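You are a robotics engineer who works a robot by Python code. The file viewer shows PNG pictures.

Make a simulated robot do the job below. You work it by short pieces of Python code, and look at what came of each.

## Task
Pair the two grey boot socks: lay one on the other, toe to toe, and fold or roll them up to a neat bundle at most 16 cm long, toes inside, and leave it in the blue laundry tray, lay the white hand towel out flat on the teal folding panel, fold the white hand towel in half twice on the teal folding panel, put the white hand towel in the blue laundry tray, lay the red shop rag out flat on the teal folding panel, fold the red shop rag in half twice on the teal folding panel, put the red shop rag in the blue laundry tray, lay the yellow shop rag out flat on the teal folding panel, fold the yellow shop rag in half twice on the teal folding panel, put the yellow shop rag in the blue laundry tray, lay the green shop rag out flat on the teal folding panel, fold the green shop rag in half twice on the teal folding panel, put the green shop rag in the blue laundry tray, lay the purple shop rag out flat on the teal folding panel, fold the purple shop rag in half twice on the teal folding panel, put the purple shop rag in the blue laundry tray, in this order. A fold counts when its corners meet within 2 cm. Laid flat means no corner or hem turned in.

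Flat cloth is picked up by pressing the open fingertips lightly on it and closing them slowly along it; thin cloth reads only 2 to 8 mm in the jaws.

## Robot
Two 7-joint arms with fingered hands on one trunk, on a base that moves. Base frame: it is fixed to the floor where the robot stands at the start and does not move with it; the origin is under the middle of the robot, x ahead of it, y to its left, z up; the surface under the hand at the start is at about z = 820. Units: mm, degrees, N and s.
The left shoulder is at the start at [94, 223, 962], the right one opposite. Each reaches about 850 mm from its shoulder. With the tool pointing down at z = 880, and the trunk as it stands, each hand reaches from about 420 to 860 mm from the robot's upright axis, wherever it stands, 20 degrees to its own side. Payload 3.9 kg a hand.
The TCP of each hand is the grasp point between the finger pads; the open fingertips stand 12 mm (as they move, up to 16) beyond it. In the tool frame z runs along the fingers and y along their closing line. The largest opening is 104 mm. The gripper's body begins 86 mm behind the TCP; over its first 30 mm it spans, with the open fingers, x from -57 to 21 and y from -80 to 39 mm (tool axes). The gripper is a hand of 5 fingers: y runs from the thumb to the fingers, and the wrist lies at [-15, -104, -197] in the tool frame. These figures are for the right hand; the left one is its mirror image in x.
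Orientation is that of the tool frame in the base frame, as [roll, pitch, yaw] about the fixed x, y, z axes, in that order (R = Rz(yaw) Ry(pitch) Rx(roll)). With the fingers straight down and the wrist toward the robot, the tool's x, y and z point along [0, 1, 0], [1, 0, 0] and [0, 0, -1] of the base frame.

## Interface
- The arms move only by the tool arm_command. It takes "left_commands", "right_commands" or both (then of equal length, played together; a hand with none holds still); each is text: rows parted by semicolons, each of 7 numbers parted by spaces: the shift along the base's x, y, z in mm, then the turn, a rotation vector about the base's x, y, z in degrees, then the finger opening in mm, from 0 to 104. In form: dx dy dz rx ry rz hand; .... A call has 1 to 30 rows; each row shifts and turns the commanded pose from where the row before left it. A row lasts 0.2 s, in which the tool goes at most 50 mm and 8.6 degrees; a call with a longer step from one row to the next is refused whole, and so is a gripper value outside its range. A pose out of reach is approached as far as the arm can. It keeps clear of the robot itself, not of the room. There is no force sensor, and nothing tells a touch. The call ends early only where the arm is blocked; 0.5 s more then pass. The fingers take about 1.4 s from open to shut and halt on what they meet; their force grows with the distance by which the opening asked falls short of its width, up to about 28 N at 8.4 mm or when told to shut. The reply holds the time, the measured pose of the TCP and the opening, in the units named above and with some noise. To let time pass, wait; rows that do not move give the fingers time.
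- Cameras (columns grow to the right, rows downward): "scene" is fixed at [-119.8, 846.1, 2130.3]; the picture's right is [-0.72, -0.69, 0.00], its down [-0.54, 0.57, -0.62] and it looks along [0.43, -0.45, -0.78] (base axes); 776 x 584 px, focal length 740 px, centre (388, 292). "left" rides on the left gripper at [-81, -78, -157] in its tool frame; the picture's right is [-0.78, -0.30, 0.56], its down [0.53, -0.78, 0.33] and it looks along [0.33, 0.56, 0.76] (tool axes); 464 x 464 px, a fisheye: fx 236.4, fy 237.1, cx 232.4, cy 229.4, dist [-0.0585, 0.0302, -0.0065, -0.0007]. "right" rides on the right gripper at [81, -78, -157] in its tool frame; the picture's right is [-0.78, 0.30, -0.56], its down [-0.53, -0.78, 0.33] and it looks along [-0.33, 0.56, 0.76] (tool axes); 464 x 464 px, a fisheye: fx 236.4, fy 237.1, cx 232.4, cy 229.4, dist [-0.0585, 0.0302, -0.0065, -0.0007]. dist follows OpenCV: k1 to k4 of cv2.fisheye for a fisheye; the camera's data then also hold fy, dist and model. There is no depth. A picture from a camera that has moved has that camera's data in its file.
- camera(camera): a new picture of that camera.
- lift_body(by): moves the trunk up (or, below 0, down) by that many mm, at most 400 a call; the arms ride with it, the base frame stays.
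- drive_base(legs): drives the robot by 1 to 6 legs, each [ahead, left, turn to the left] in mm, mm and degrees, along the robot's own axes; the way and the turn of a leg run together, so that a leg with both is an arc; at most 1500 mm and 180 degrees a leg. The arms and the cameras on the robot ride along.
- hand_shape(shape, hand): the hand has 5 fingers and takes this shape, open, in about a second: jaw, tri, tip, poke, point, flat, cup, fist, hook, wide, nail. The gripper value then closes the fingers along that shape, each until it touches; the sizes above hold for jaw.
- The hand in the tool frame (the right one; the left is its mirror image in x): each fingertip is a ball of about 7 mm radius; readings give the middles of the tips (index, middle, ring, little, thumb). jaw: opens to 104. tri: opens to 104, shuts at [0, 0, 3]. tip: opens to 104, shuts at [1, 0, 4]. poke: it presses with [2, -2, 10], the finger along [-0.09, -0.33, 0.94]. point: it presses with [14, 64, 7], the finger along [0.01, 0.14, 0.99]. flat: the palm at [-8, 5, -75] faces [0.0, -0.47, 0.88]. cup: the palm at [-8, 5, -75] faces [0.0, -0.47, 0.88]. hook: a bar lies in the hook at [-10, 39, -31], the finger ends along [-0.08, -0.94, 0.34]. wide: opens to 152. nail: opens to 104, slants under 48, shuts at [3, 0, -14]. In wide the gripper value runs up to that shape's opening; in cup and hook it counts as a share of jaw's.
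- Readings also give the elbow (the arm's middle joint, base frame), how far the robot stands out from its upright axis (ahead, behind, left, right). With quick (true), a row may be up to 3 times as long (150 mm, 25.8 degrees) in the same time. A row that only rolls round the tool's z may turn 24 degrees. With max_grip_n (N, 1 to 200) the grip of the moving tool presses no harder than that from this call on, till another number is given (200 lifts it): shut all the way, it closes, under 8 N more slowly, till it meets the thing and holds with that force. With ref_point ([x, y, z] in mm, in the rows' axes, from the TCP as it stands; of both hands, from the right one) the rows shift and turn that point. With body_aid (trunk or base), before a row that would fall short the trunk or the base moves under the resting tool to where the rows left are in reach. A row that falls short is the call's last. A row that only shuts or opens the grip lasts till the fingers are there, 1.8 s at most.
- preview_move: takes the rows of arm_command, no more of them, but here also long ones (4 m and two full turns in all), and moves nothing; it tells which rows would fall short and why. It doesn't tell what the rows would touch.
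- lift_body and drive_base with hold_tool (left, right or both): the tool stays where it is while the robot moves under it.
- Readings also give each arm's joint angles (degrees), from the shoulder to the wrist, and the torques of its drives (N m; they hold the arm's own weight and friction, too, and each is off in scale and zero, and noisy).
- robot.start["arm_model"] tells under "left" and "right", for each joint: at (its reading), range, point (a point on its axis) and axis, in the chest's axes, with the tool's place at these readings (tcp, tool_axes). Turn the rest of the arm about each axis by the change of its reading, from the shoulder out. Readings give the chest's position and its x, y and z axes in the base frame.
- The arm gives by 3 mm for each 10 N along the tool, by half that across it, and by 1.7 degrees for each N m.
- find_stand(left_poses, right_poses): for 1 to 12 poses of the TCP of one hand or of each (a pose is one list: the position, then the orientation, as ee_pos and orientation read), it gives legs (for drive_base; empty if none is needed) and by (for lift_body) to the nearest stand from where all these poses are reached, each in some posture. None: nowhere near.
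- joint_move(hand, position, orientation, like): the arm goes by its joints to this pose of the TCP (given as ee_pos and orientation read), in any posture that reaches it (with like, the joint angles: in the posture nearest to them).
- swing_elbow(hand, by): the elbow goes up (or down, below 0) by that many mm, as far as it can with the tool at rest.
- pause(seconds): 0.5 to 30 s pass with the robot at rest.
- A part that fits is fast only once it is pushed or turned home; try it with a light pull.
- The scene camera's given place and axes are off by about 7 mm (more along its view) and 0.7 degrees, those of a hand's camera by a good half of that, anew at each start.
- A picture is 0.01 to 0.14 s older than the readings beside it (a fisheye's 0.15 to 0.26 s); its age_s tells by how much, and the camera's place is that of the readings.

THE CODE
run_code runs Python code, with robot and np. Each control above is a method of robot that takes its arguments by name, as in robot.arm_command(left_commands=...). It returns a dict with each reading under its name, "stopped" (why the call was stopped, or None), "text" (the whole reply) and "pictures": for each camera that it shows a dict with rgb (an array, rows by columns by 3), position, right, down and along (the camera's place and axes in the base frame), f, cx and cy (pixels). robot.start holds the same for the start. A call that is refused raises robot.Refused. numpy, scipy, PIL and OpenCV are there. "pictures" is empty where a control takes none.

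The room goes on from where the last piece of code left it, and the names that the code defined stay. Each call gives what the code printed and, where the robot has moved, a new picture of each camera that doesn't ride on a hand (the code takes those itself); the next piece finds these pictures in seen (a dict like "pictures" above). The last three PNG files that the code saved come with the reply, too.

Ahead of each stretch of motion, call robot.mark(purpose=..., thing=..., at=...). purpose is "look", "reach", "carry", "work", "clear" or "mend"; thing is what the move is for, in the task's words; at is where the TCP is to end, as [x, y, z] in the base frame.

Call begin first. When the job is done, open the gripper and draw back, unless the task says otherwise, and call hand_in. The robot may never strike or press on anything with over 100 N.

Request:
begin()

```text
The code runs in /workdir/runs/start0.
clock: 0.0
left_ee_pos: [515.7, 203.4, 1108.5]
left_orientation: [-179.9, 0.0, 90.0]
left_finger_gap: 103.6
left_shape: jaw
left_fingertips: [[-6.3, 57.6, 2.5], [10.7, 58.7, 4.0], [28.6, 60.4, 0.2], [43.0, 57.3, -18.8], [0.3, -59.7, 2.2]]
left_joint angles: [133.4, 38.5, -57.9, 91.8, 81.5, -115.3, 49.0]
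left_joint torques: [13.4, -2.48, 4.84, -1.34, -0.53, 0.58, 0.01]
left_elbow: [330.8, 414.3, 1088.6]
right_ee_pos: [476.2, -207.4, 1153.4]
right_orientation: [-179.8, 0.0, 90.0]
right_finger_gap: 103.7
right_shape: jaw
right_fingertips: [[5.9, 57.6, 3.6], [-10.6, 59.2, 3.7], [-28.8, 59.3, 0.3], [-42.8, 56.7, -19.1], [-0.1, -59.6, 1.7]]
right_joint angles: [146.1, 39.6, -65.8, 89.1, -88.9, 115.3, -130.0]
right_joint torques: [10.67, -1.8, 5.01, -2.53, -0.63, -0.57, -0.05]
right_elbow: [293.1, -417.5, 1135.3]
trunk travel left (down, up): [-100.0, 291.0]
robot x, y, heading: [-0.0, 1.7, 0.1]
stands out: [592.0, 446.0, 494.0, 496.0]
chest position: [58.5, 0.4, 972.4]
chest axes: [[0.9546, 0.0, -0.298], [0.0, 1.0, 0.0], [0.298, 0.0, 0.9546]]
at 0 s; pictures: scene
```

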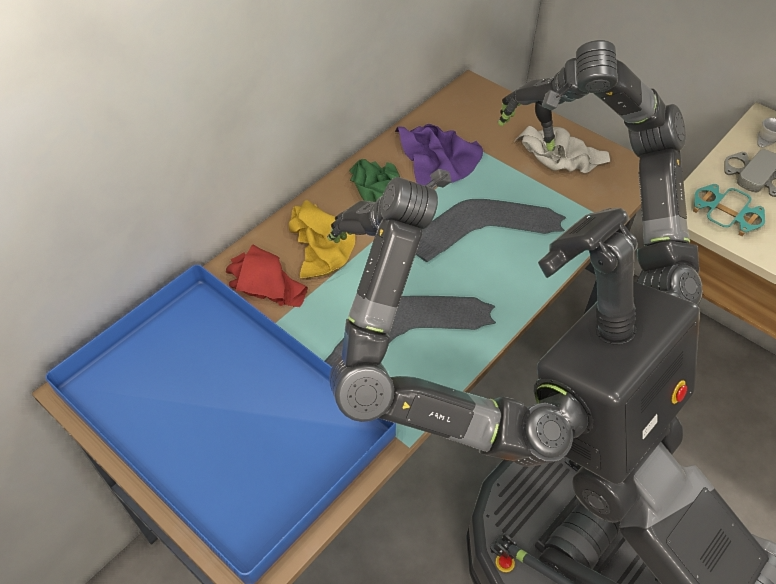

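```python
import numpy as np, cv2, json
from PIL import Image
print(robot.start.keys())
print(robot.start['arm_model'])
print({k:(v if k!='rgb' else v.shape) for k,v in robot.start['pictures']['scene'].items()})
L=robot.camera(camera='left'); R_=robot.camera(camera='right'); S=robot.camera(camera='scene')
print(L['text'])
print({k:(v if k!='rgb' else v.shape) for k,v in L['pictures']['left'].items()})
def save(p,name,s=2):
    im=Image.fromarray(p['rgb'] if isinstance(p,dict) else p); im.resize((int(im.width*s),int(im.height*s)),Image.LANCZOS).save(name)
save(L['pictures']['left'],'l.png');save(R_['pictures']['right'],'r.png');save(S['pictures']['scene'],'s.png')
```

```text
dict_keys(['stopped', 'text', 'clock', 'left_ee_pos', 'left_orientation', 'left_finger_gap', 'left_shape', 'left_fingertips', 'left_joint angles', 'left_joint torques', 'left_elbow', 'right_ee_pos', 'right_orientation', 'right_finger_gap', 'right_shape', 'right_fingertips', 'right_joint angles', 'right_joint torques', 'right_elbow', 'trunk travel left (down, up)', 'robot x, y, heading', 'stands out', 'chest position', 'chest axes', 'pictures', 'arm_model'])
{'left': {'at': [133.43, 38.51, -57.85, 91.82, 81.48, -115.33, 48.98], 'range': [[-66.0, 170.0], [-23.0, 147.0], [-147.0, 147.0], [2.0, 144.0], [-164.0, 164.0], [-115.0, 115.0], [-172.0, 172.0]], 'point': [[37.3, 153.6, 0.1], [37.3, 223.1, 0.1], [93.0, 284.3, 53.1], [223.3, 413.8, 191.8], [234.4, 359.8, 273.8], [233.8, 219.6, 424.2], [278.5, 219.6, 392.2]], 'axis': [[0.0, -1.0, 0.0], [-0.6894, 0.0, 0.7244], [-0.5669, -0.6226, -0.5394], [0.8237, -0.4164, -0.385], [0.0029, 0.682, -0.7314], [-0.4388, -0.6563, -0.6138], [-0.8134, -0.0001, 0.5817]], 'slides': [False, False, False, False, False, False, False], 'tcp': [392.5, 204.6, 267.3], 'tool_axes':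 [[-0.0001, 1.0, 0.0], [0.9541, 0.0001, 0.2996], [0.2996, 0.0, -0.9541]]}, 'right': {'at': [146.07, 39.61, -65.84, 89.06, -88.91, 115.31, -130.01], 'range': [[-66.0, 170.0], [-23.0, 147.0], [-147.0, 147.0], [2.0, 144.0], [-164.0, 164.0], [-115.0, 115.0], [-172.0, 172.0]], 'point': [[37.3, -153.5, 0.1], [37.3, -223.0, 0.1], [79.4, -285.7, 63.0], [177.3, -417.8, 224.1], [184.9, -363.8, 306.4], [182.9, -221.4, 454.8], [227.7, -221.4, 422.8]], 'axis': [[0.0, -1.0, 0.0], [0.8312, 0.0, -0.556], [0.4284, -0.6376, 0.6403], [-0.9035, -0.3152, 0.2905], [-0.0096, 0.6924, 0.7214], [-0.4456, 0.6429, -0.623], [0.8134, 0.0, -0.5818]], 'slides': [False, False, False, False, False, False, False], 'tcp': [341.7, -206.4, 297.9], 'tool_axes': [[0.0, 1.0, -0.0001], [0.9541, 0.0001, 0.2995], [0.2995, -0.0001, -0.9541]]}}
{'position': array([-119.8,  846.1, 2130.3]), 'right': array([-0.7238, -0.69  ,  0.    ]), 'down': array([-0.5415,  0.568 , -0.6197]), 'along': array([ 0.4276, -0.4486, -0.7848]), 'f': 739.5, 'cx': 388.0, 'cy': 292.0, 'age_s': 0.101, 'rgb': (584, 776, 3)}
taken
{'position': array([ 439.5,  123.4, 1266.3]), 'right': array([-0.2955, -0.776 , -0.5572]), 'down': array([-0.7777,  0.5342, -0.3314]), 'along': array([ 0.5548,  0.3354, -0.7614]), 'f': 236.4, 'cx': 232.4, 'cy': 229.4, 'fy': 237.1, 'dist': array([-0.0585,  0.0302, -0.0065, -0.0007]), 'model': 'fisheye', 'age_s': 0.178, 'rgb': (464, 464, 3)}
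at 0 s; pictures: l.png, r.png, s.png
```

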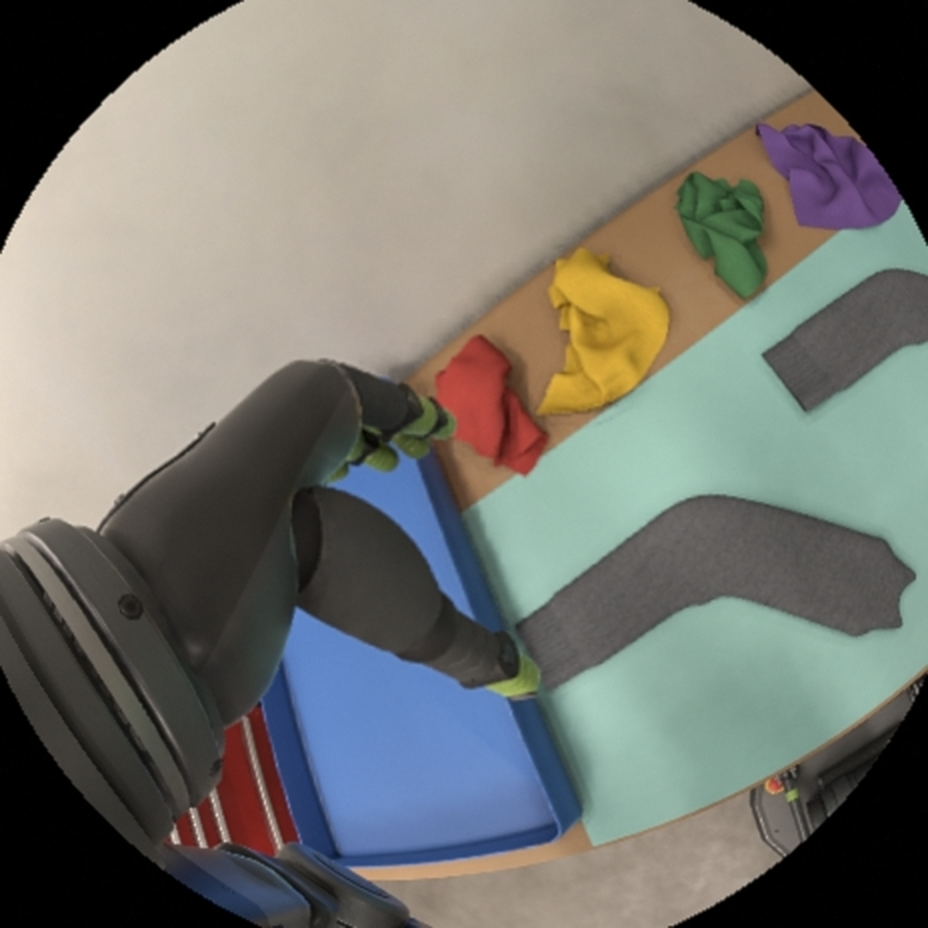

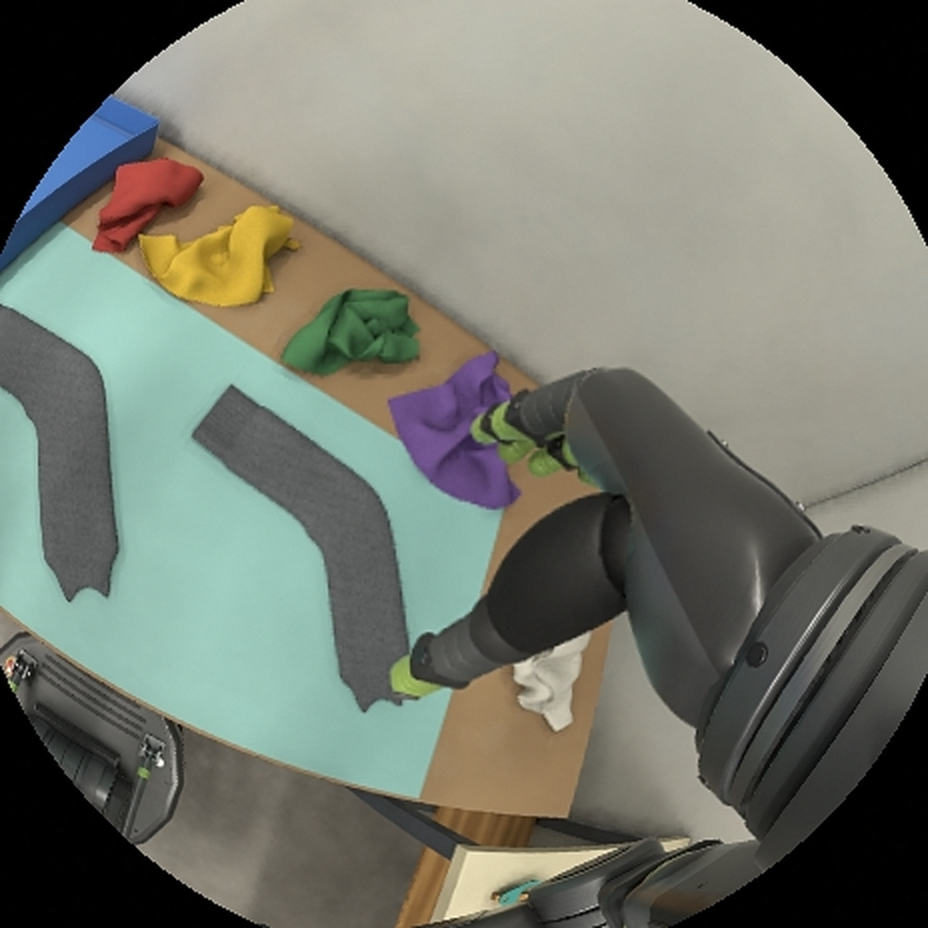

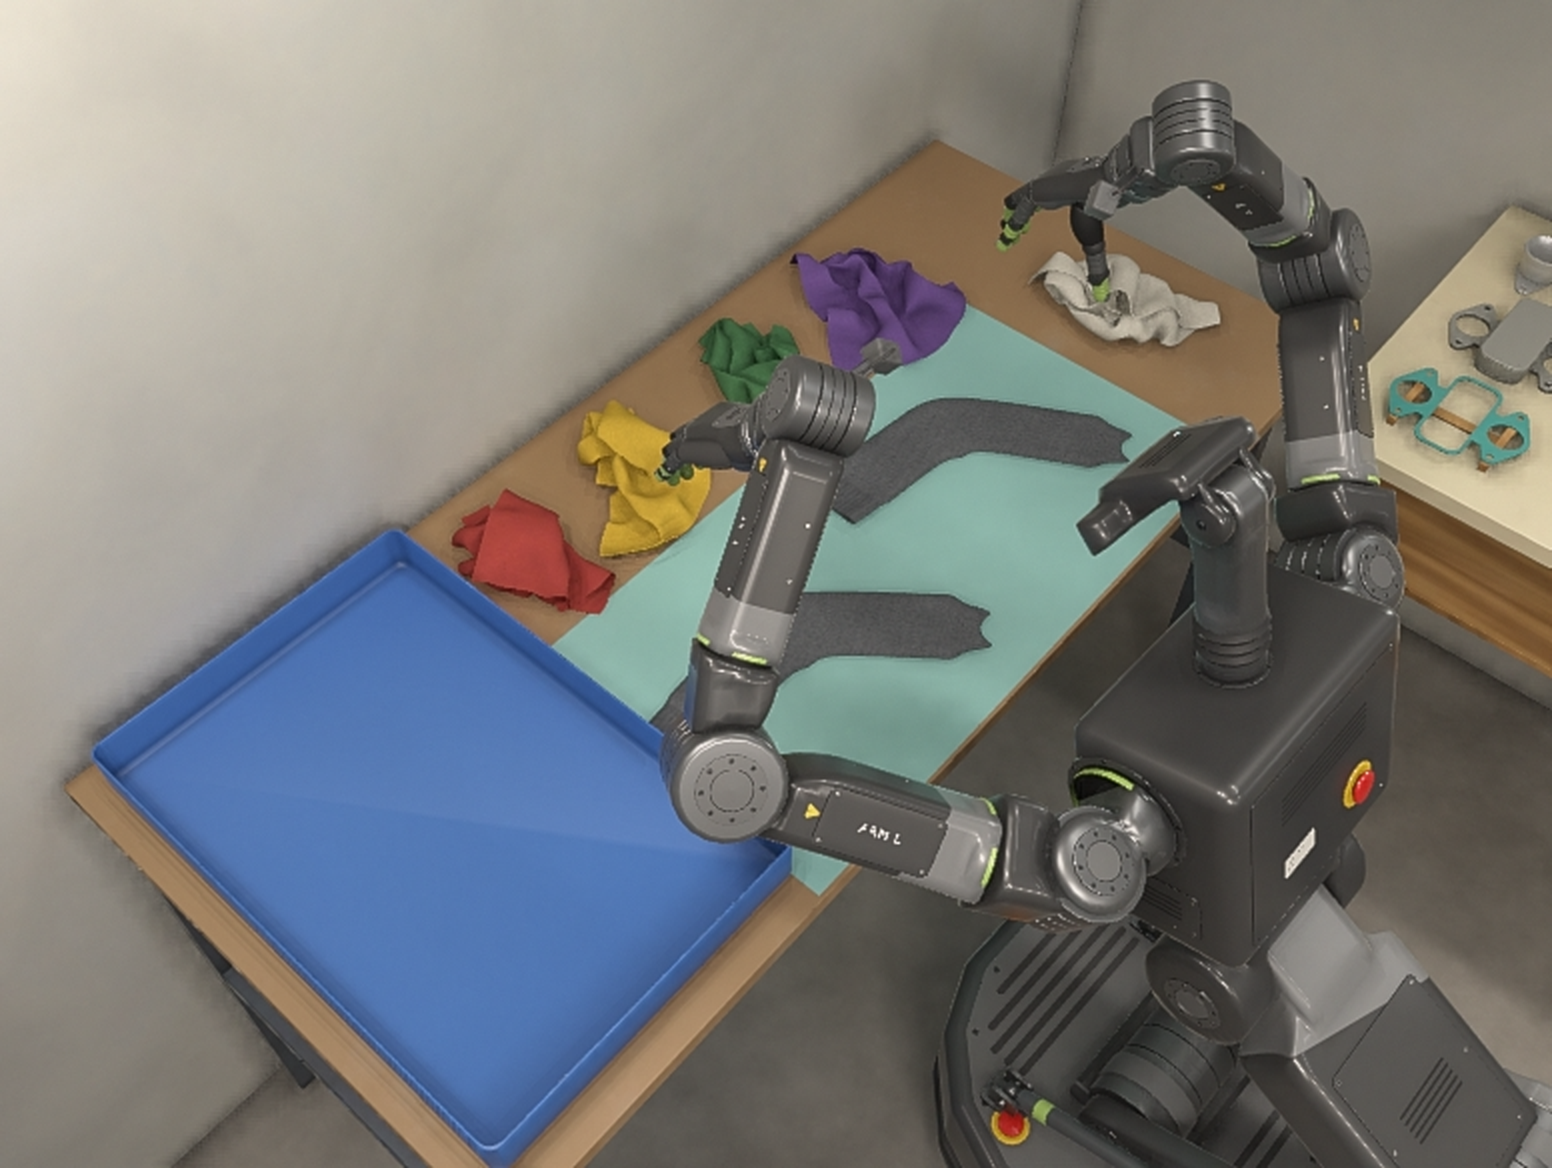

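```python
from PIL import ImageDraw
from scipy.spatial.transform import Rotation as Rot
def proj(p,P):
    P=np.asarray(P,float); d=P-p['position']
    x=d@p['right'];y=d@p['down'];z=d@p['along']
    if p.get('model')=='fisheye':
        r=np.hypot(x,y)+1e-9; th=np.arctan2(r,z);k=p['dist']
        td=th*(1+k[0]*th**2+k[1]*th**4+k[2]*th**6+k[3]*th**8)
        u=p['cx']+p['f']*td*x/r; v=p['cy']+p['fy']*td*y/r
        u=np.where(th>1.5,-1000,u)
        return np.stack([u,v],-1)
    return np.stack([p['cx']+p['f']*x/z,p['cy']+p['f']*y/z],-1)
def ray(p,u,v):
    if p.get('model')=='fisheye':
        a=(u-p['cx'])/p['f'];b=(v-p['cy'])/p['fy'];td=np.hypot(a,b)+1e-12;k=p['dist'];th=td
        for i in range(30): th=td/(1+k[0]*th**2+k[1]*th**4+k[2]*th**6+k[3]*th**8)
        d=np.sin(th)*(a/td*p['right']+b/td*p['down'])+np.cos(th)*p['along']
    else:
        d=(u-p['cx'])/p['f']*p['right']+(v-p['cy'])/p['f']*p['down']+p['along']
    return d/np.linalg.norm(d)
def hit(p,u,v,z=820):
    d=ray(p,u,v); return p['position']+d*(z-p['position'][2])/d[2]
def tri(obs):
    A=np.zeros((3,3));b=np.zeros(3)
    for p,u,v in obs:
        d=ray(p,u,v);M=np.eye(3)-np.outer(d,d);A+=M;b+=M@p['position']
    X=np.linalg.solve(A,b)
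    return X.round(1),[round(float(np.linalg.norm(np.cross(X-p['position'],ray(p,u,v)))),1) for p,u,v in obs]
def ortho(p,xr=(250,950),yr=(-700,900),z=820,s=1.0,grid=50,name=None,marks=()):
    # picture: up=+x, left=+y
    H=int((xr[1]-xr[0])*s);W=int((yr[1]-yr[0])*s)
    X=xr[1]-(np.arange(H)+.5)/s;Y=yr[1]-(np.arange(W)+.5)/s
    XX,YY=np.meshgrid(X,Y,indexing='ij')
    uv=proj(p,np.stack([XX,YY,np.full_like(XX,z)],-1)).astype(np.float32)
    im=cv2.remap(p['rgb'],uv[...,0],uv[...,1],cv2.INTER_CUBIC)
    if not grid: return im
    I=Image.fromarray(im);D=ImageDraw.Draw(I,'RGBA')
    for x in range(int(np.ceil(xr[0]/grid))*grid,int(xr[1])+1,grid):
        D.line([(0,(xr[1]-x)*s),(W,(xr[1]-x)*s)],fill=(255,255,255,70 if x%100==0 else 35));D.text((2,(xr[1]-x)*s-11),str(x),fill=(0,0,0,255));D.text((3,(xr[1]-x)*s-10),str(x),fill=(255,255,0,255))
    for y in range(int(np.ceil(yr[0]/grid))*grid,int(yr[1])+1,grid):
        D.line([((yr[1]-y)*s,0),((yr[1]-y)*s,H)],fill=(255,255,255,70 if y%100==0 else 35));D.text(((yr[1]-y)*s+2,2),str(y),fill=(0,0,0,255));D.text(((yr[1]-y)*s+3,3),str(y),fill=(255,255,0,255))
    for m in marks:
        a=(yr[1]-m[1])*s;b=(xr[1]-m[0])*s;D.ellipse([a-4,b-4,a+4,b+4],outline=(255,0,255,255),width=2)
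    if name: I.save(name)
    return I
pl,pr,ps=L['pictures']['left'],R_['pictures']['right'],S['pictures']['scene']
p0=dict(l=pl,r=pr,s=ps)
ortho(pl,name='l.png');ortho(pr,name='r.png');ortho(ps,name='s.png')
# triangulate: sock2 cuff corner, sock1 toe tips
print(tri([(pl,806/2,411/2),(pr,192/2,436/2),(ps,853/2,524/2)]))
print(tri([(pl,916/2,575/2),(pr,106/2,597/2),(ps,990/2,610/2)]))
print(tri([(pl,901/2,626/2),(pr,69/2,602/2),(ps,990/2,646/2)]))
print(tri([(pl,461/2,512/2),(pr,61/2,222/2),(ps,553/2,645/2)]))
```

```text
(array([579.6, -30.8, 824.6]), [5.8, 5.7, 9.6])
(array([384.6, -38. , 833.1]), [3.4, 6.4, 8.9])
(array([355.8,  -4.4, 827.1]), [4.6, 5.6, 9.8])
(array([694.1, 336.2, 836.9]), [4.3, 6.4, 6.1])
at 0 s; pictures: l.png, r.png, s.png
```

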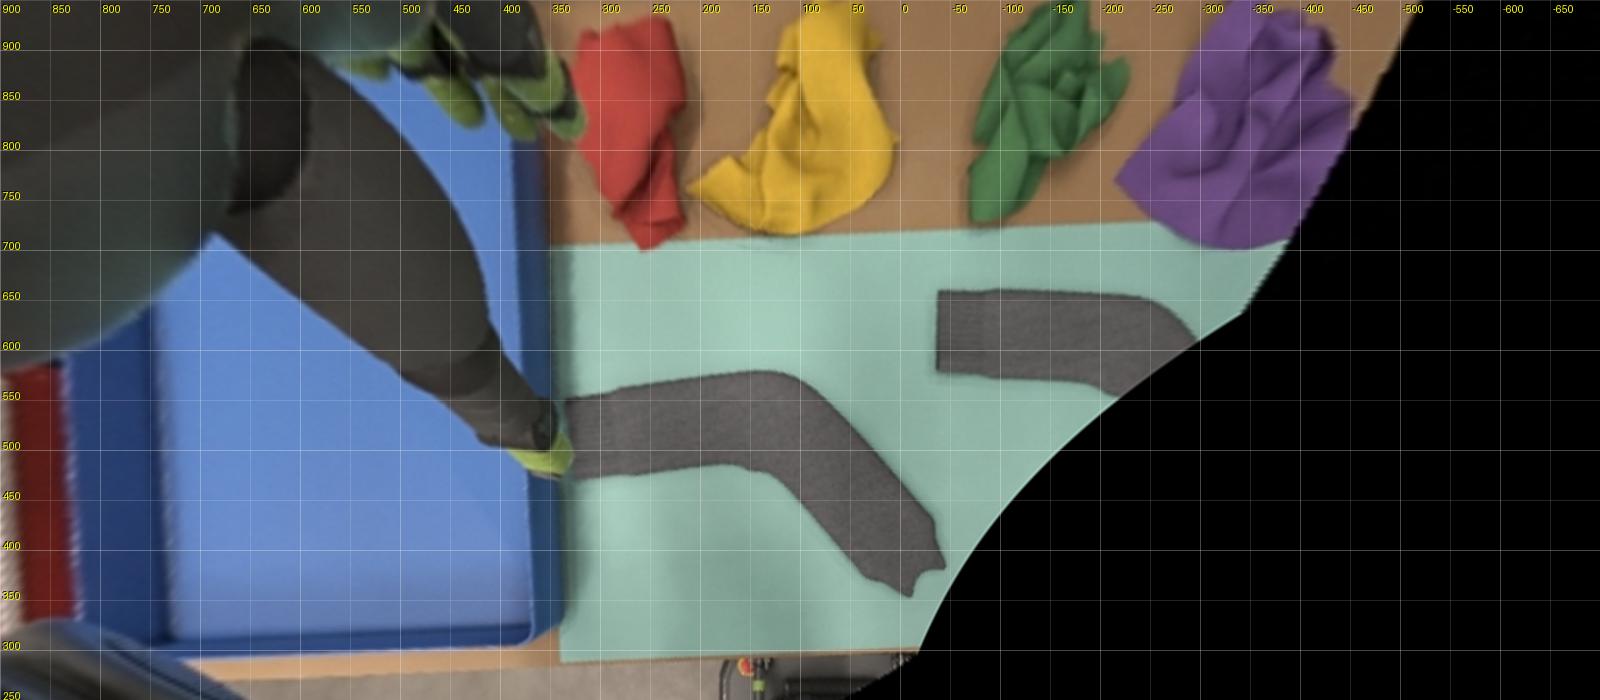

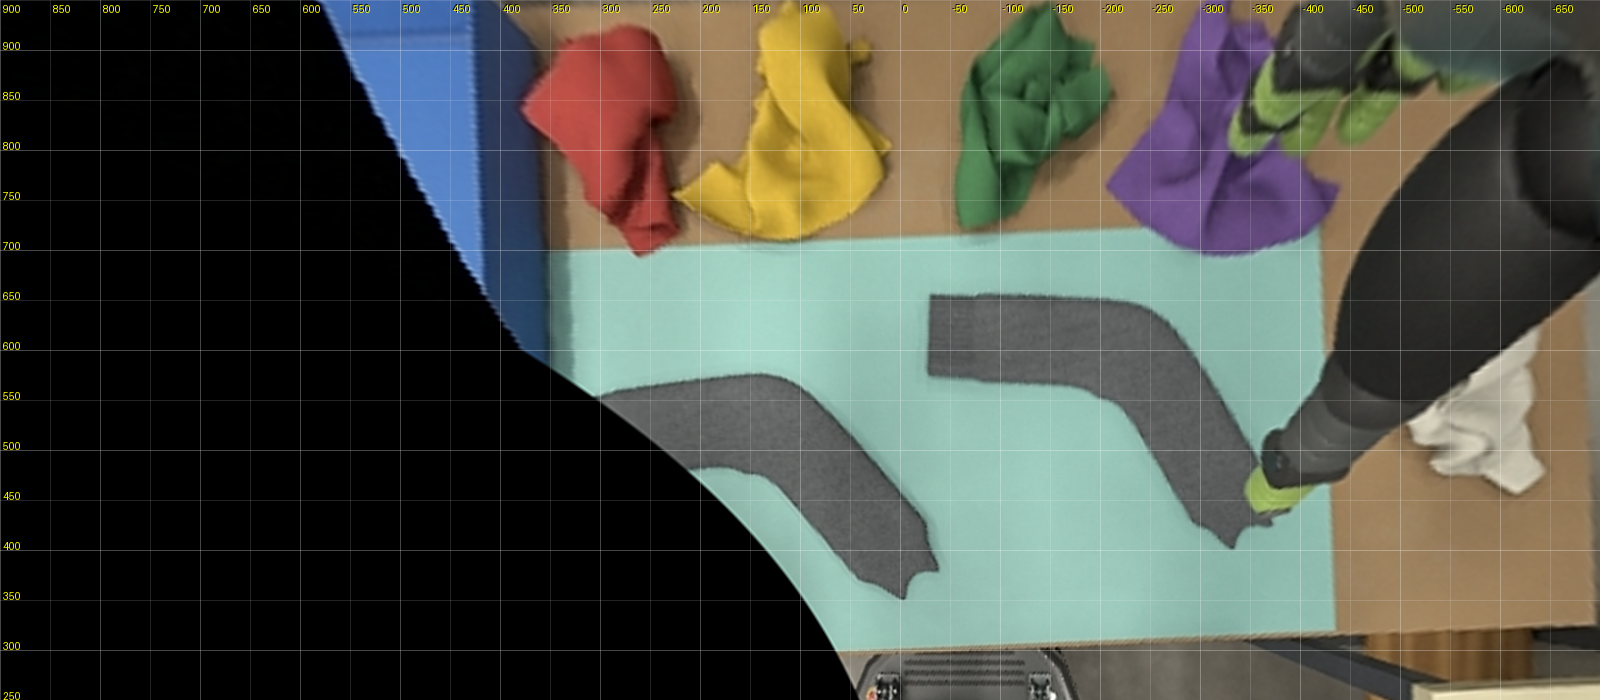

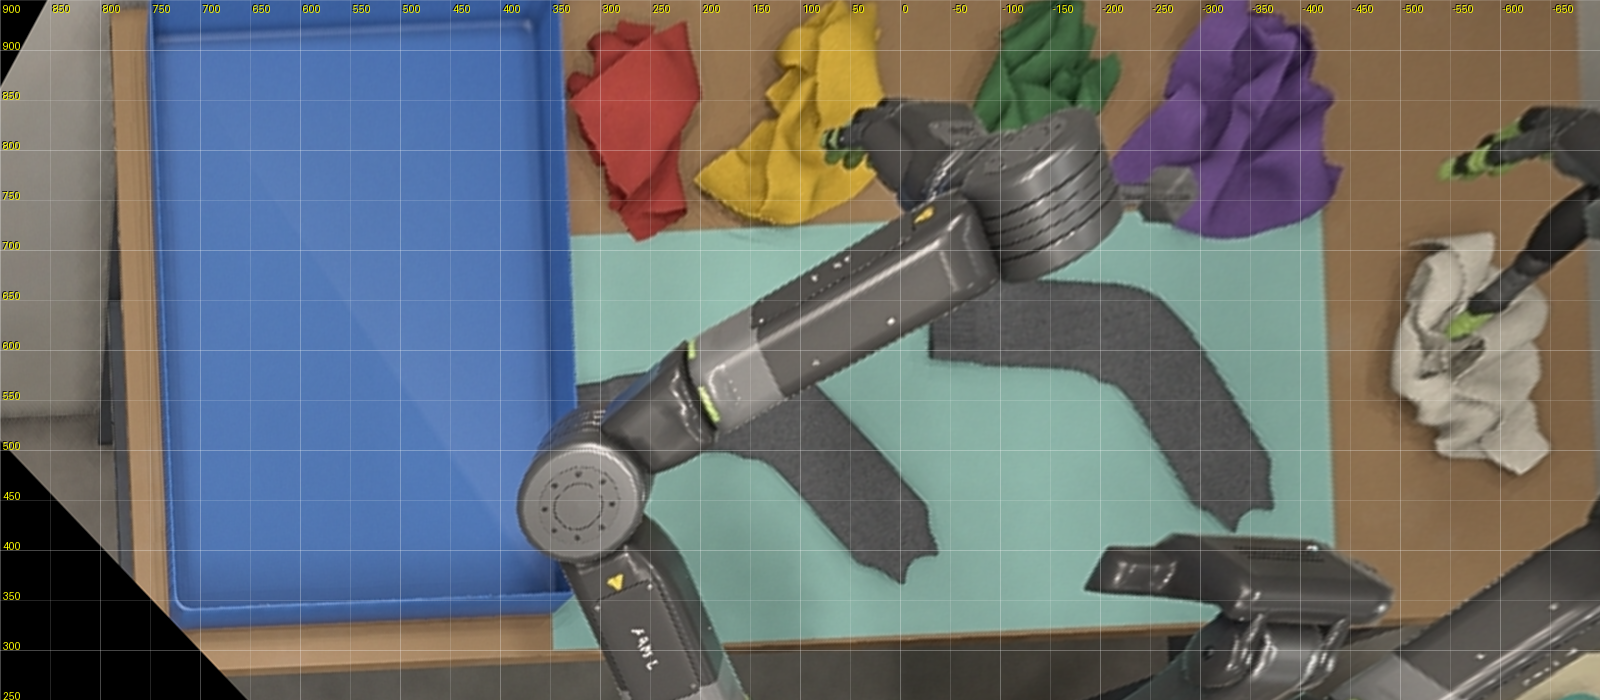

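```python
import time
st=robot.start
def Rz(a): return Rot.from_euler('z',a,degrees=True)
RD=Rot.from_matrix(np.array([[0,1,0],[1,0,0],[0,0,-1]]).T)
def ori(yaw=0,tilt=0,side=0):
    # yaw of closing line (thumb->fingers) from +x ; tilt>0: fingers point forward (away from wrist)
    return Rz(yaw)*Rot.from_euler('y',-tilt,degrees=True)*Rot.from_euler('x',side,degrees=True)*RD
def curpose(h): return np.array(st[h+'_ee_pos'],float),Rot.from_euler('xyz',st[h+'_orientation'],degrees=True)
def prev(h,*poses):
    p,r=curpose(h);rows=[]
    for P,Q in poses:
        rows.append(' '.join('%.1f'%v for v in list(np.array(P)-p)+list((Q*r.inv()).as_rotvec(degrees=True))+[50]));p,r=np.array(P,float),Q
    return robot.preview_move(**{h+'_commands':';'.join(rows)})
o=prev('left',([510,300,835],ori(0)));print(o)
for h,P,y in [('left',[615,-60,835],-45),('left',[615,-60,835],0),('right',[450,-335,835],45),('right',[410,0,835],45),('left',[400,0,835],-45),('left',[350,150,835],-45),('left',[350,150,835],0),('left',[800,200,835],0)]:
    print(h,P,y,prev(h,(P,ori(y)))['text'])
ortho(pl,(300,720),(-100,380),s=2.5,name='l.png');ortho(pr,(300,720),(-440,120),s=2.5,name='r.png');ortho(ps,(300,720),(-440,120),s=2.5,name='s.png')
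```

```text
{'stopped': None, 'text': 'every row is in reach\nleft fingertips at the last pose, as now bent (base frame): [[567.0, 295.0, 834.0], [568.0, 312.0, 833.0], [569.0, 329.0, 837.0], [566.0, 344.0, 856.0], [450.0, 301.0, 834.0]]', 'every row is in reach': '', 'left fingertips at the last pose, as now bent (base frame)': [[567.0, 295.0, 834.0], [568.0, 312.0, 833.0], [569.0, 329.0, 837.0], [566.0, 344.0, 856.0], [450.0, 301.0, 834.0]], 'pictures': {}}
left [615, -60, 835] -45 every row is in reach
left fingertips at the last pose, as now bent (base frame): [[650.0, -104.0, 834.0], [663.0, -93.0, 833.0], [676.0, -81.0, 837.0], [684.0, -69.0, 856.0], [572.0, -17.0, 834.0]]
left [615, -60, 835] 0 every row is in reach
left fingertips at the last pose, as now bent (base frame): [[672.0, -65.0, 834.0], [673.0, -48.0, 833.0], [674.0, -31.0, 837.0], [671.0, -16.0, 856.0], [555.0, -59.0, 834.0]]
right [450, -335, 835] 45 right hand would fall short: row 1 (row 1: joint 7 at its end (1 is at the shoulder); short by 81.0 mm and 10.0 degrees; another posture of the arm reaches the last pose; with body_aid the robot looks for a place from which the rows are in reach)
right fingertips at the last pose, as now bent (base frame): [[486.0, -289.0, 833.0], [498.0, -300.0, 832.0], [510.0, -312.0, 836.0], [519.0, -324.0, 855.0], [407.0, -376.0, 834.0]]
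right [410, 0, 835] 45 every row is in reach
right fingertips at the last pose, as now bent (base frame): [[446.0, 46.0, 833.0], [458.0, 35.0, 832.0], [470.0, 23.0, 836.0], [479.0, 11.0, 855.0], [367.0, -41.0, 834.0]]
left [400, 0, 835] -45 every row is in reach
left fingertips at the last pose, as now bent (base frame): [[435.0, -44.0, 834.0], [448.0, -33.0, 833.0], [461.0, -21.0, 837.0], [469.0, -9.0, 856.0], [357.0, 43.0, 834.0]]
left [350, 150, 835] -45 left hand would fall short: row 1 (row 1: joint 4 at its end (1 is at the shoulder); short by 51.0 mm and 7.0 degrees; the last pose is in reach with the trunk moved by -100.0 mm; with body_aid the robot looks for a place from which the rows are in reach)
left fingertips at the last pose, as now bent (base frame): [[385.0, 106.0, 834.0], [398.0, 117.0, 833.0], [411.0, 129.0, 837.0], [419.0, 141.0, 856.0], [307.0, 193.0, 834.0]]
left [350, 150, 835] 0 left hand would fall short: row 1 (row 1: joint 4 at its end (1 is at the shoulder); short by 76.0 mm and 0.0 degrees; the last pose is in reach with the trunk moved by -100.0 mm; with body_aid the robot looks for a place from which the rows are in reach)
left fingertips at the last pose, as now bent (base frame): [[407.0, 145.0, 834.0], [408.0, 162.0, 833.0], [409.0, 179.0, 837.0], [406.0, 194.0, 856.0], [290.0, 151.0, 834.0]]
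left [800, 200, 835] 0 every row is in reach
left fingertips at the last pose, as now bent (base frame): [[857.0, 195.0, 834.0], [858.0, 212.0, 833.0], [859.0, 229.0, 837.0], [856.0, 244.0, 856.0], [740.0, 201.0, 834.0]]
at 0 s; pictures: scene, l.png, r.png, s.png
```

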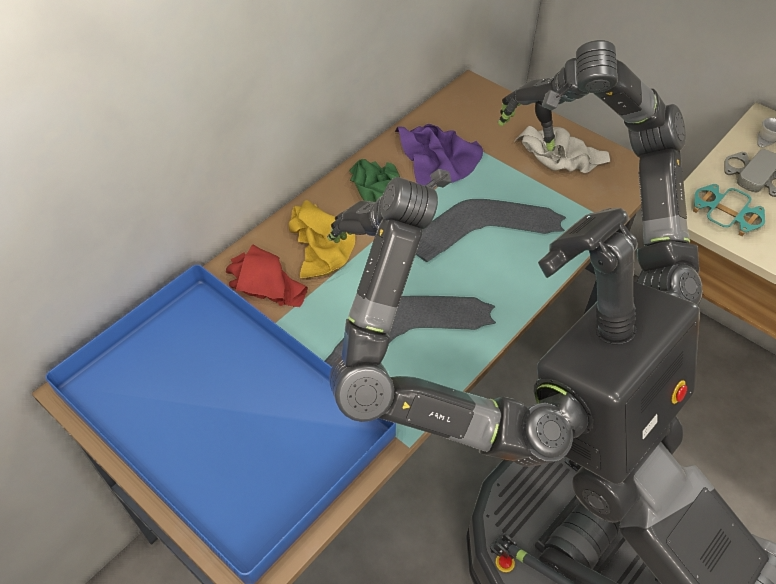

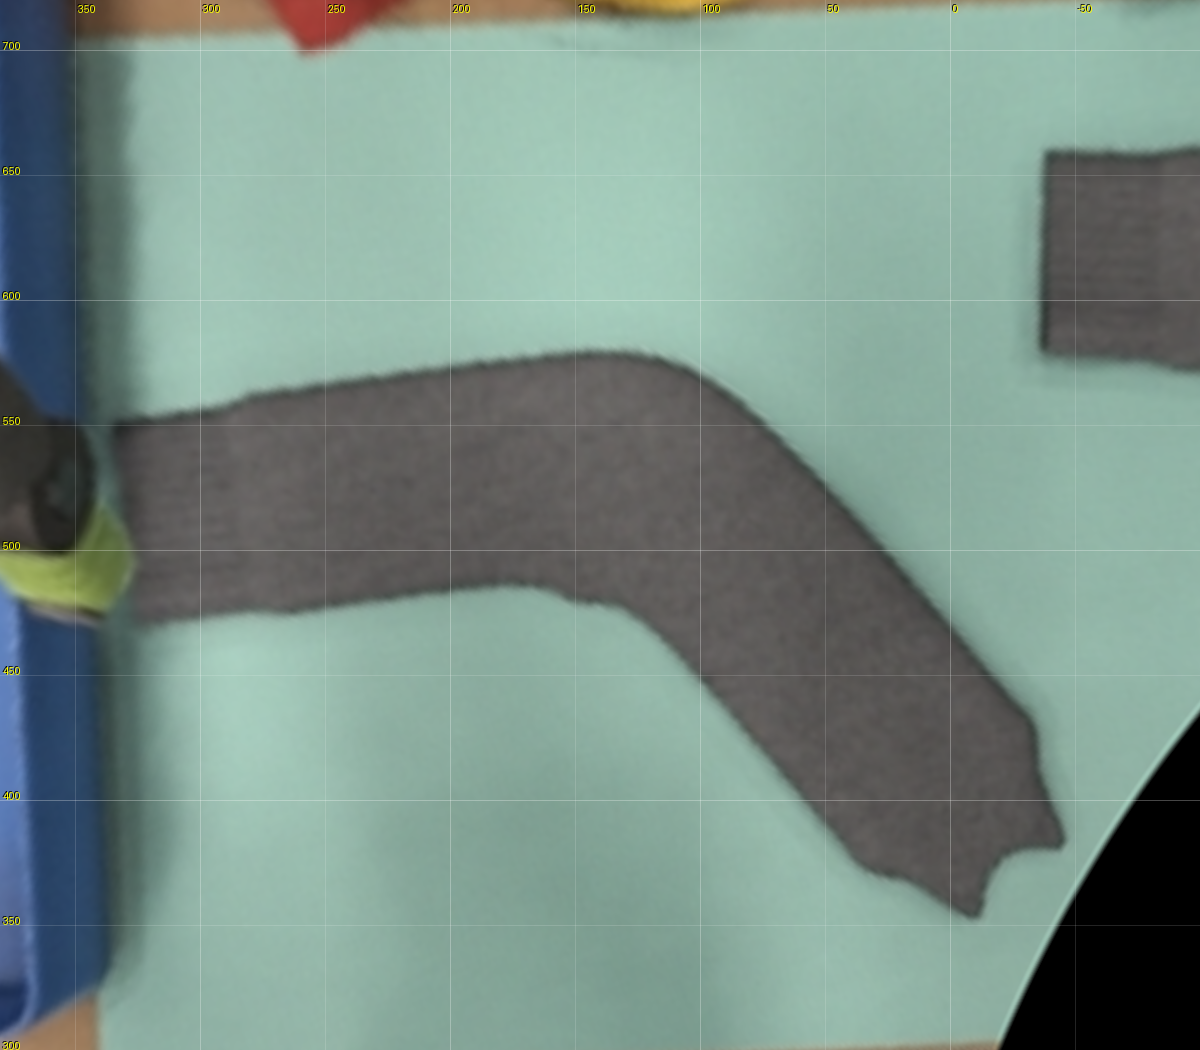

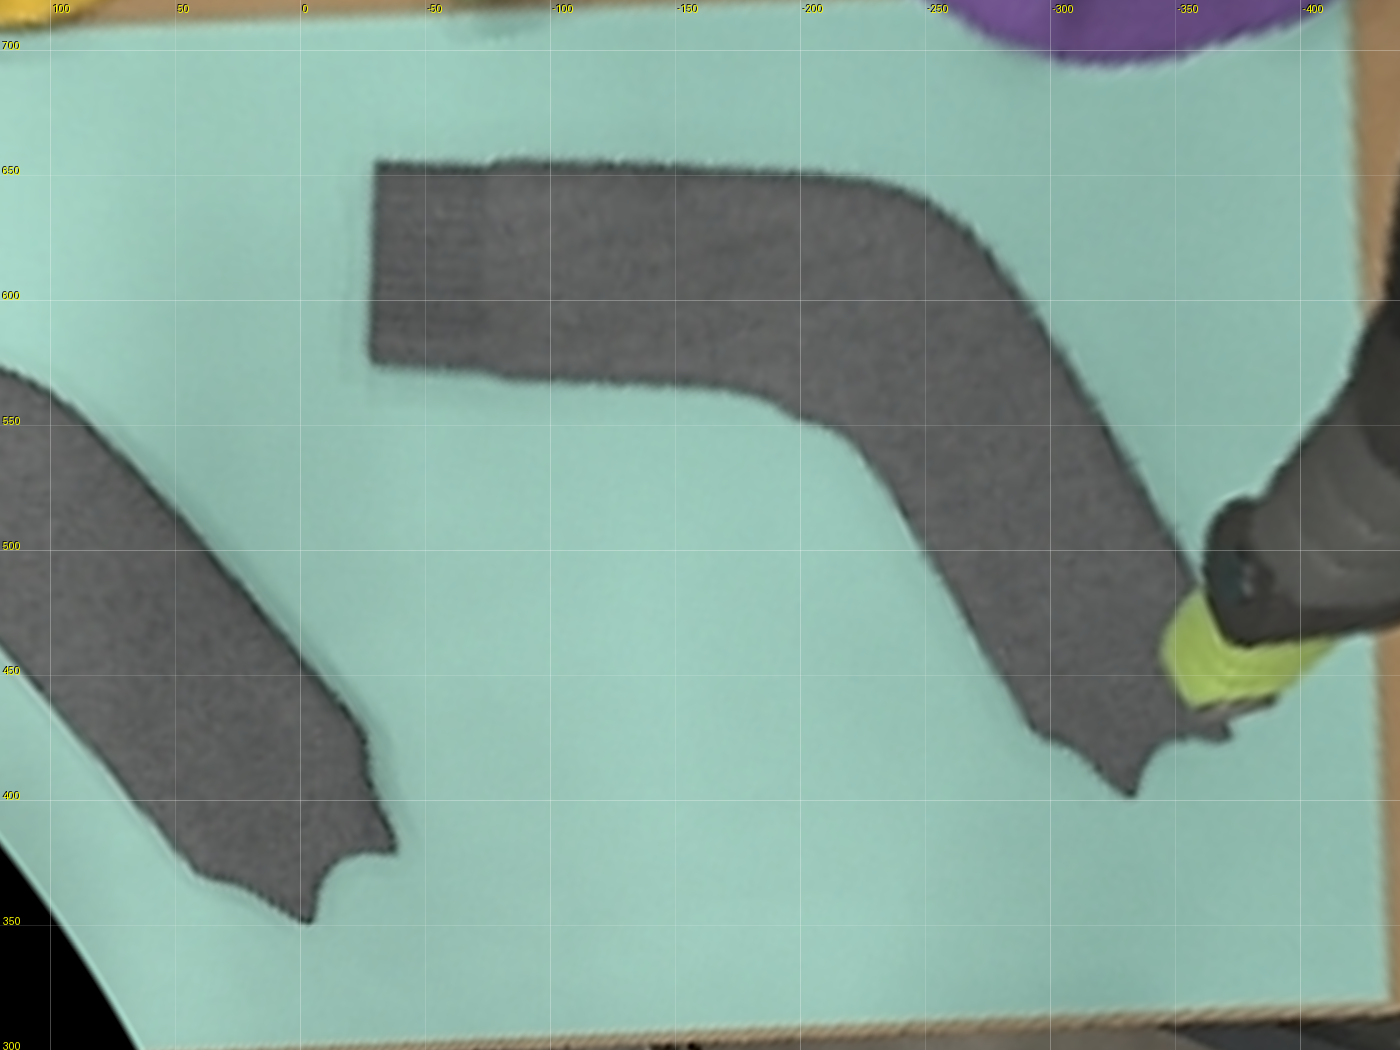

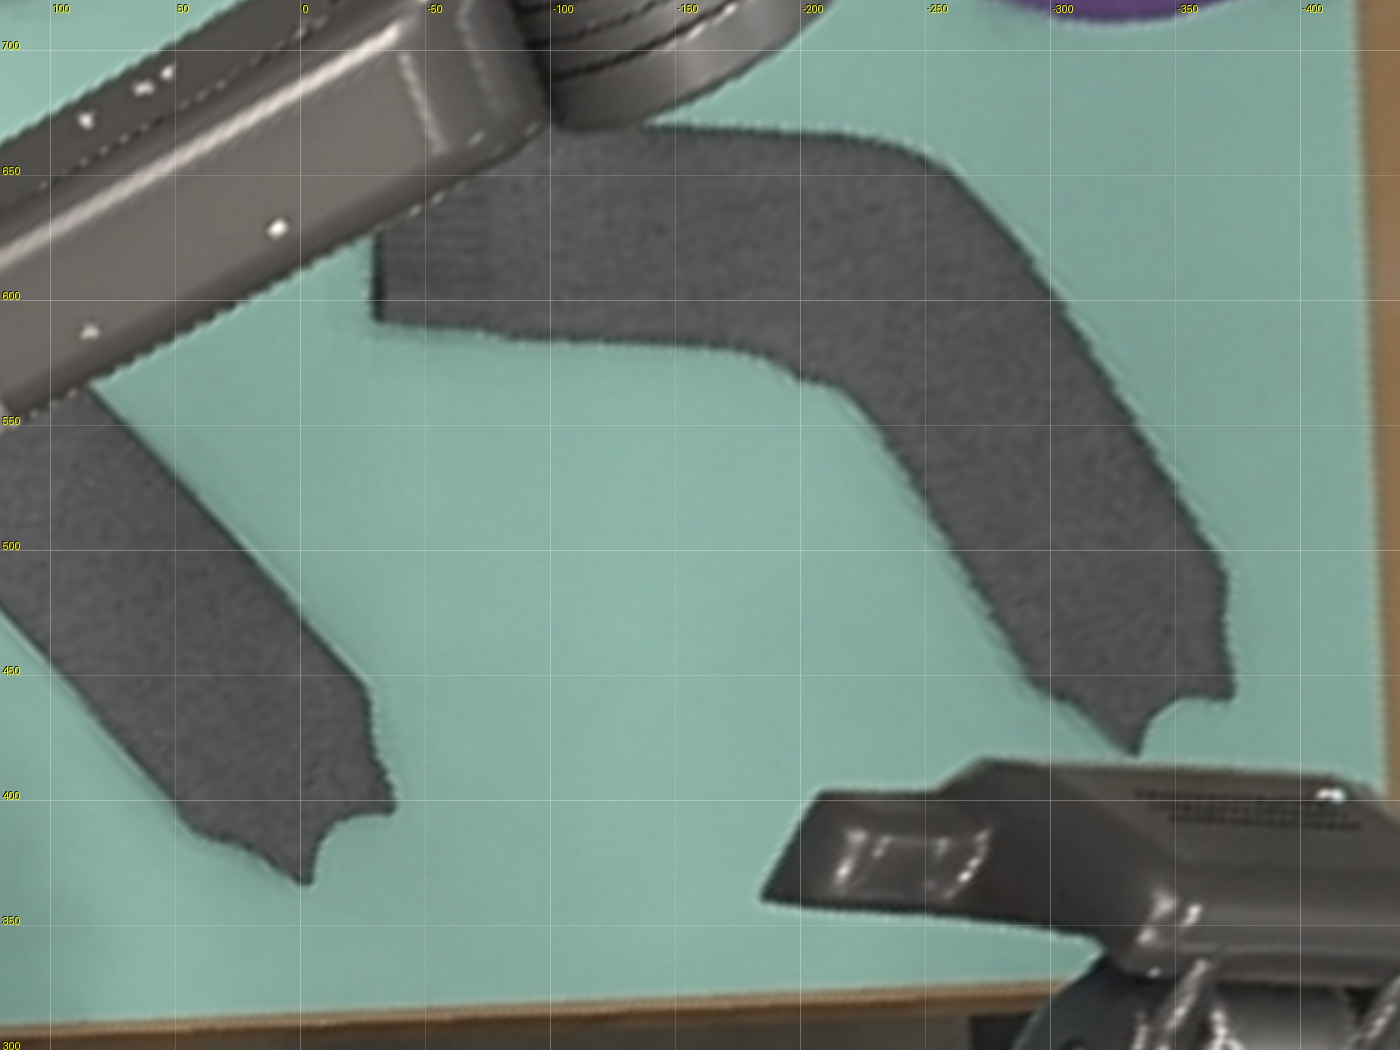

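```python
from scipy.optimize import least_squares
AM=robot.start['arm_model']
def fk(h,q,chest=None,pts=False):
    m=AM[h];Rm=np.eye(3);t=np.zeros(3);P=[]
    for i in range(7):
        a=np.array(m['axis'][i]);a=a/np.linalg.norm(a);p=np.array(m['point'][i])
        P.append(Rm@p+t)
        Ri=cv2.Rodrigues(a*np.radians(q[i]-m['at'][i]))[0]
        t=Rm@(p-Ri@p)+t;Rm=Rm@Ri
    cp,ca=chest or (np.array(st['chest position']),np.array(st['chest axes']).T)
    pos=cp+ca@(Rm@np.array(m['tcp'])+t);Q=ca@Rm@np.array(m['tool_axes']).T
    if pts: return pos,Q,[cp+ca@p for p in P]
    return pos,Q
def ik(h,P,Q,q0,chest=None,w=0.02):
    rg=np.array(AM[h]['range'],float);Qm=Q.as_matrix();q0=np.clip(q0,rg[:,0]+.6,rg[:,1]-.6)
    def f(q):
        p,r=fk(h,q,chest);return np.r_[p-P,200*cv2.Rodrigues(r@Qm.T)[0].ravel(),w*(q-q0)]
    s=least_squares(f,q0,bounds=(rg[:,0]+.5,rg[:,1]-.5),max_nfev=60)
    return s.x,np.linalg.norm(s.fun[:6])
print(fk('left',st['left_joint angles'],pts=True))
for h,sg,q0 in [('left',1,[60,40,-50,110,80,-90,49]),('right',-1,[60,40,-50,110,-80,90,-130]),('right',-1,[60,40,-50,110,100,-90,50])]:
  print(h,q0)
  for P in [(400,150),(450,150),(550,150),(700,150),(850,150),(450,0),(600,0),(450,340),(600,340),(600,550)]:
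    out=[]
    for y in [30,0,-45,-90]:
        q,e=ik(h,np.array([P[0],sg*P[1],832.]),ori(sg*y),np.array(q0,float))
        out.append('%d: e%.0f %s'%(y,e,q.round().astype(int).tolist()))
    print(P,' | '.join(out))
```

```text
(array([ 513.06326878,  204.86275688, 1110.18228153]), array([[-2.51357565e-04,  1.00006587e+00,  5.69716188e-04],
       [ 9.99999967e-01,  2.56013513e-04, -1.45256661e-04],
       [-1.15439765e-04,  5.69678990e-04, -1.00006589e+00]]), [array([ 94.13638, 154.     , 961.38006]), array([ 94.13638, 223.5    , 961.38006]), array([163.12897241, 284.68657989, 995.34386328]), array([ 328.92693356,  414.14613686, 1088.82995686]), array([ 364.06923432,  360.12461429, 1163.73222524]), array([ 408.54024802,  219.87510835, 1307.3652231 ]), array([ 441.62630295,  219.87389561, 1263.4607827 ])])
left [60, 40, -50, 110, 80, -90, 49]
(400, 150) 30: e0 [120, 38, -85, 142, 78, -114, 128] | 0: e11 [94, 44, -56, 143, 67, -114, 84] | -45: e0 [74, 54, -34, 140, 79, -91, 29] | -90: e0 [69, 45, -27, 125, 101, -98, -20]
(450, 150) 30: e0 [115, 39, -82, 133, 70, -114, 117] | 0: e0 [85, 41, -49, 137, 57, -114, 73] | -45: e0 [76, 50, -37, 131, 77, -89, 22] | -90: e0 [73, 41, -31, 114, 98, -99, -26]
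(550, 150) 30: e0 [102, 34, -71, 113, 53, -114, 95] | 0: e0 [87, 38, -51, 117, 50, -104, 59] | -45: e0 [82, 43, -43, 109, 74, -86, 9] | -90: e0 [83, 33, -37, 89, 93, -100, -41]
(700, 150) 30: e0 [99, 20, -63, 75, 39, -101, 70] | 0: e0 [96, 27, -58, 80, 48, -87, 42] | -45: e0 [94, 27, -50, 67, 73, -80, -14] | -90: e0 [106, 11, -46, 23, 85, -98, -76]
(850, 150) 30: e27 [111, -6, -65, 7, 40, -64, 47] | 0: e18 [111, -2, -66, 7, 61, -57, 11] | -45: e44 [110, 4, -59, 7, 84, -61, -46] | -90: e96 [109, 3, -21, 7, 57, -77, -89]
(450, 0) 30: e0 [119, 9, -88, 115, 75, -114, 129] | 0: e0 [101, 16, -71, 124, 56, -114, 93] | -45: e0 [87, 24, -54, 124, 62, -95, 40] | -90: e0 [83, 22, -47, 110, 86, -92, -12]
(600, 0) 30: e0 [102, 6, -72, 86, 45, -114, 93] | 0: e0 [96, 13, -63, 94, 43, -102, 65] | -45: e0 [92, 19, -56, 91, 63, -83, 17] | -90: e0 [92, 12, -48, 70, 85, -91, -39]
(450, 340) 30: e0 [72, 72, -34, 135, 59, -108, 76] | 0: e0 [70, 87, -37, 132, 74, -77, 45] | -45: e0 [69, 89, -38, 118, 106, -67, -17] | -90: e0 [60, 58, -10, 100, 106, -111, -53]
(600, 340) 30: e0 [85, 53, -47, 104, 45, -103, 61] | 0: e0 [80, 58, -41, 102, 60, -86, 31] | -45: e0 [79, 54, -33, 85, 85, -87, -24] | -90: e0 [90, 42, -36, 58, 93, -110, -72]
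(600, 550) 30: e0 [81, 68, -40, 82, 55, -82, 33] | 0: e0 [79, 68, -35, 73, 73, -77, -4] | -45: e0 [96, 56, -37, 39, 85, -96, -64] | -90: e34 [113, 42, -49, 7, 78, -112, -117]
right [60, 40, -50, 110, -80, 90, -130]
(400, 150) 30: e0 [120, 38, -85, 142, -102, 114, -52] | 0: e11 [94, 44, -55, 143, -113, 114, -96] | -45: e0 [75, 55, -35, 140, -100, 89, -151] | -90: e71 [72, 30, -22, 132, -86, 114, -171]
(450, 150) 30: e0 [115, 39, -82, 133, -110, 114, -64] | 0: e0 [87, 42, -51, 137, -123, 113, -106] | -45: e0 [78, 52, -39, 131, -103, 88, -158] | -90: e93 [112, 55, -79, 132, -90, 68, -171]
(550, 150) 30: e0 [102, 34, -71, 113, -127, 114, -86] | 0: e0 [89, 39, -55, 117, -128, 102, -119] | -45: e0 [84, 44, -46, 109, -105, 84, -170] | -90: e111 [156, 38, -146, 122, -98, 14, -171]
(700, 150) 30: e0 [103, 21, -69, 75, -136, 99, -107] | 0: e0 [98, 28, -63, 80, -129, 85, -136] | -45: e37 [119, 37, -97, 80, -90, 52, -171] | -90: e145 [145, 29, -146, 98, -102, 3, -171]
(850, 150) 30: e27 [112, -6, -86, 7, -120, 63, -132] | 0: e18 [112, -2, -73, 7, -113, 56, -169] | -45: e94 [118, 20, -108, 53, -90, 38, -171] | -90: e105 [113, 7, -146, 7, -163, -72, -98]
(450, 0) 30: e0 [119, 10, -88, 115, -105, 114, -51] | 0: e0 [101, 16, -71, 124, -124, 114, -87] | -45: e0 [89, 25, -57, 124, -117, 93, -139] | -90: e47 [113, 34, -84, 120, -90, 61, -171]
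(600, 0) 30: e0 [103, 6, -72, 86, -134, 114, -86] | 0: e0 [99, 15, -67, 95, -133, 99, -113] | -45: e0 [95, 21, -60, 92, -114, 80, -162] | -90: e98 [137, 25, -121, 104, -90, 26, -171]
(450, 340) 30: e0 [74, 73, -36, 135, -120, 107, -104] | 0: e0 [70, 88, -37, 132, -106, 76, -135] | -45: e53 [87, 86, -54, 127, -90, 70, -171] | -90: e174 [69, 52, -12, 125, -81, 114, -171]
(600, 340) 30: e0 [87, 54, -51, 104, -133, 101, -117] | 0: e0 [82, 60, -44, 102, -118, 85, -148] | -45: e69 [145, 65, -128, 105, -90, 45, -171] | -90: e181 [152, 57, -146, 116, -115, 26, -171]
(600, 550) 30: e0 [83, 69, -44, 81, -124, 81, -146] | 0: e20 [138, 75, -117, 79, -90, 56, -171] | -45: e144 [158, 74, -146, 96, -104, 40, -171] | -90: e87 [110, 46, -146, 3, -163, -110, -120]
right [60, 40, -50, 110, 100, -90, 50]
(400, 150) 30: e0 [120, 38, -85, 142, 78, -114, 128] | 0: e11 [94, 44, -55, 143, 67, -114, 84] | -45: e0 [75, 55, -35, 140, 80, -89, 29] | -90: e0 [71, 47, -29, 124, 102, -96, -21]
(450, 150) 30: e0 [115, 39, -82, 133, 70, -114, 116] | 0: e0 [87, 42, -51, 137, 57, -113, 74] | -45: e0 [78, 52, -39, 131, 78, -88, 22] | -90: e0 [75, 43, -33, 114, 99, -96, -27]
(550, 150) 30: e0 [102, 34, -71, 113, 53, -114, 94] | 0: e0 [89, 39, -55, 117, 52, -102, 61] | -45: e0 [84, 44, -46, 109, 75, -84, 10] | -90: e0 [85, 35, -41, 89, 96, -97, -41]
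(700, 150) 30: e0 [103, 21, -69, 75, 44, -99, 73] | 0: e0 [98, 28, -63, 80, 51, -85, 44] | -45: e0 [96, 29, -55, 67, 77, -77, -13] | -90: e0 [107, 12, -53, 23, 92, -96, -76]
(850, 150) 30: e27 [111, -6, -71, 7, 45, -64, 48] | 0: e18 [110, -3, -34, 7, 29, -58, 9] | -45: e44 [110, 4, -59, 7, 84, -61, -46] | -90: e96 [110, 5, -44, 7, 81, -76, -88]
(450, 0) 30: e0 [119, 10, -88, 115, 75, -114, 129] | 0: e0 [101, 16, -71, 124, 56, -114, 93] | -45: e0 [89, 25, -57, 124, 63, -93, 41] | -90: e0 [85, 24, -49, 110, 88, -89, -12]
(600, 0) 30: e0 [103, 6, -72, 86, 46, -114, 94] | 0: e0 [99, 15, -67, 95, 47, -99, 67] | -45: e0 [95, 21, -60, 91, 66, -80, 18] | -90: e0 [94, 14, -52, 70, 89, -89, -39]
(450, 340) 30: e0 [74, 73, -36, 135, 60, -107, 76] | 0: e0 [70, 88, -37, 132, 74, -76, 45] | -45: e0 [69, 89, -38, 117, 106, -67, -17] | -90: e0 [62, 61, -15, 100, 109, -107, -54]
(600, 340) 30: e0 [87, 54, -51, 104, 47, -101, 63] | 0: e0 [83, 60, -44, 102, 62, -85, 32] | -45: e0 [82, 56, -38, 85, 88, -84, -24] | -90: e0 [92, 44, -41, 58, 97, -108, -73]
(600, 550) 30: e0 [83, 69, -44, 81, 56, -81, 34] | 0: e0 [82, 70, -40, 72, 76, -75, -4] | -45: e0 [98, 57, -44, 38, 90, -94, -65] | -90: e34 [113, 42, -48, 7, 77, -112, -118]
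at 0 s; pictures: none, as the robot has not moved
```

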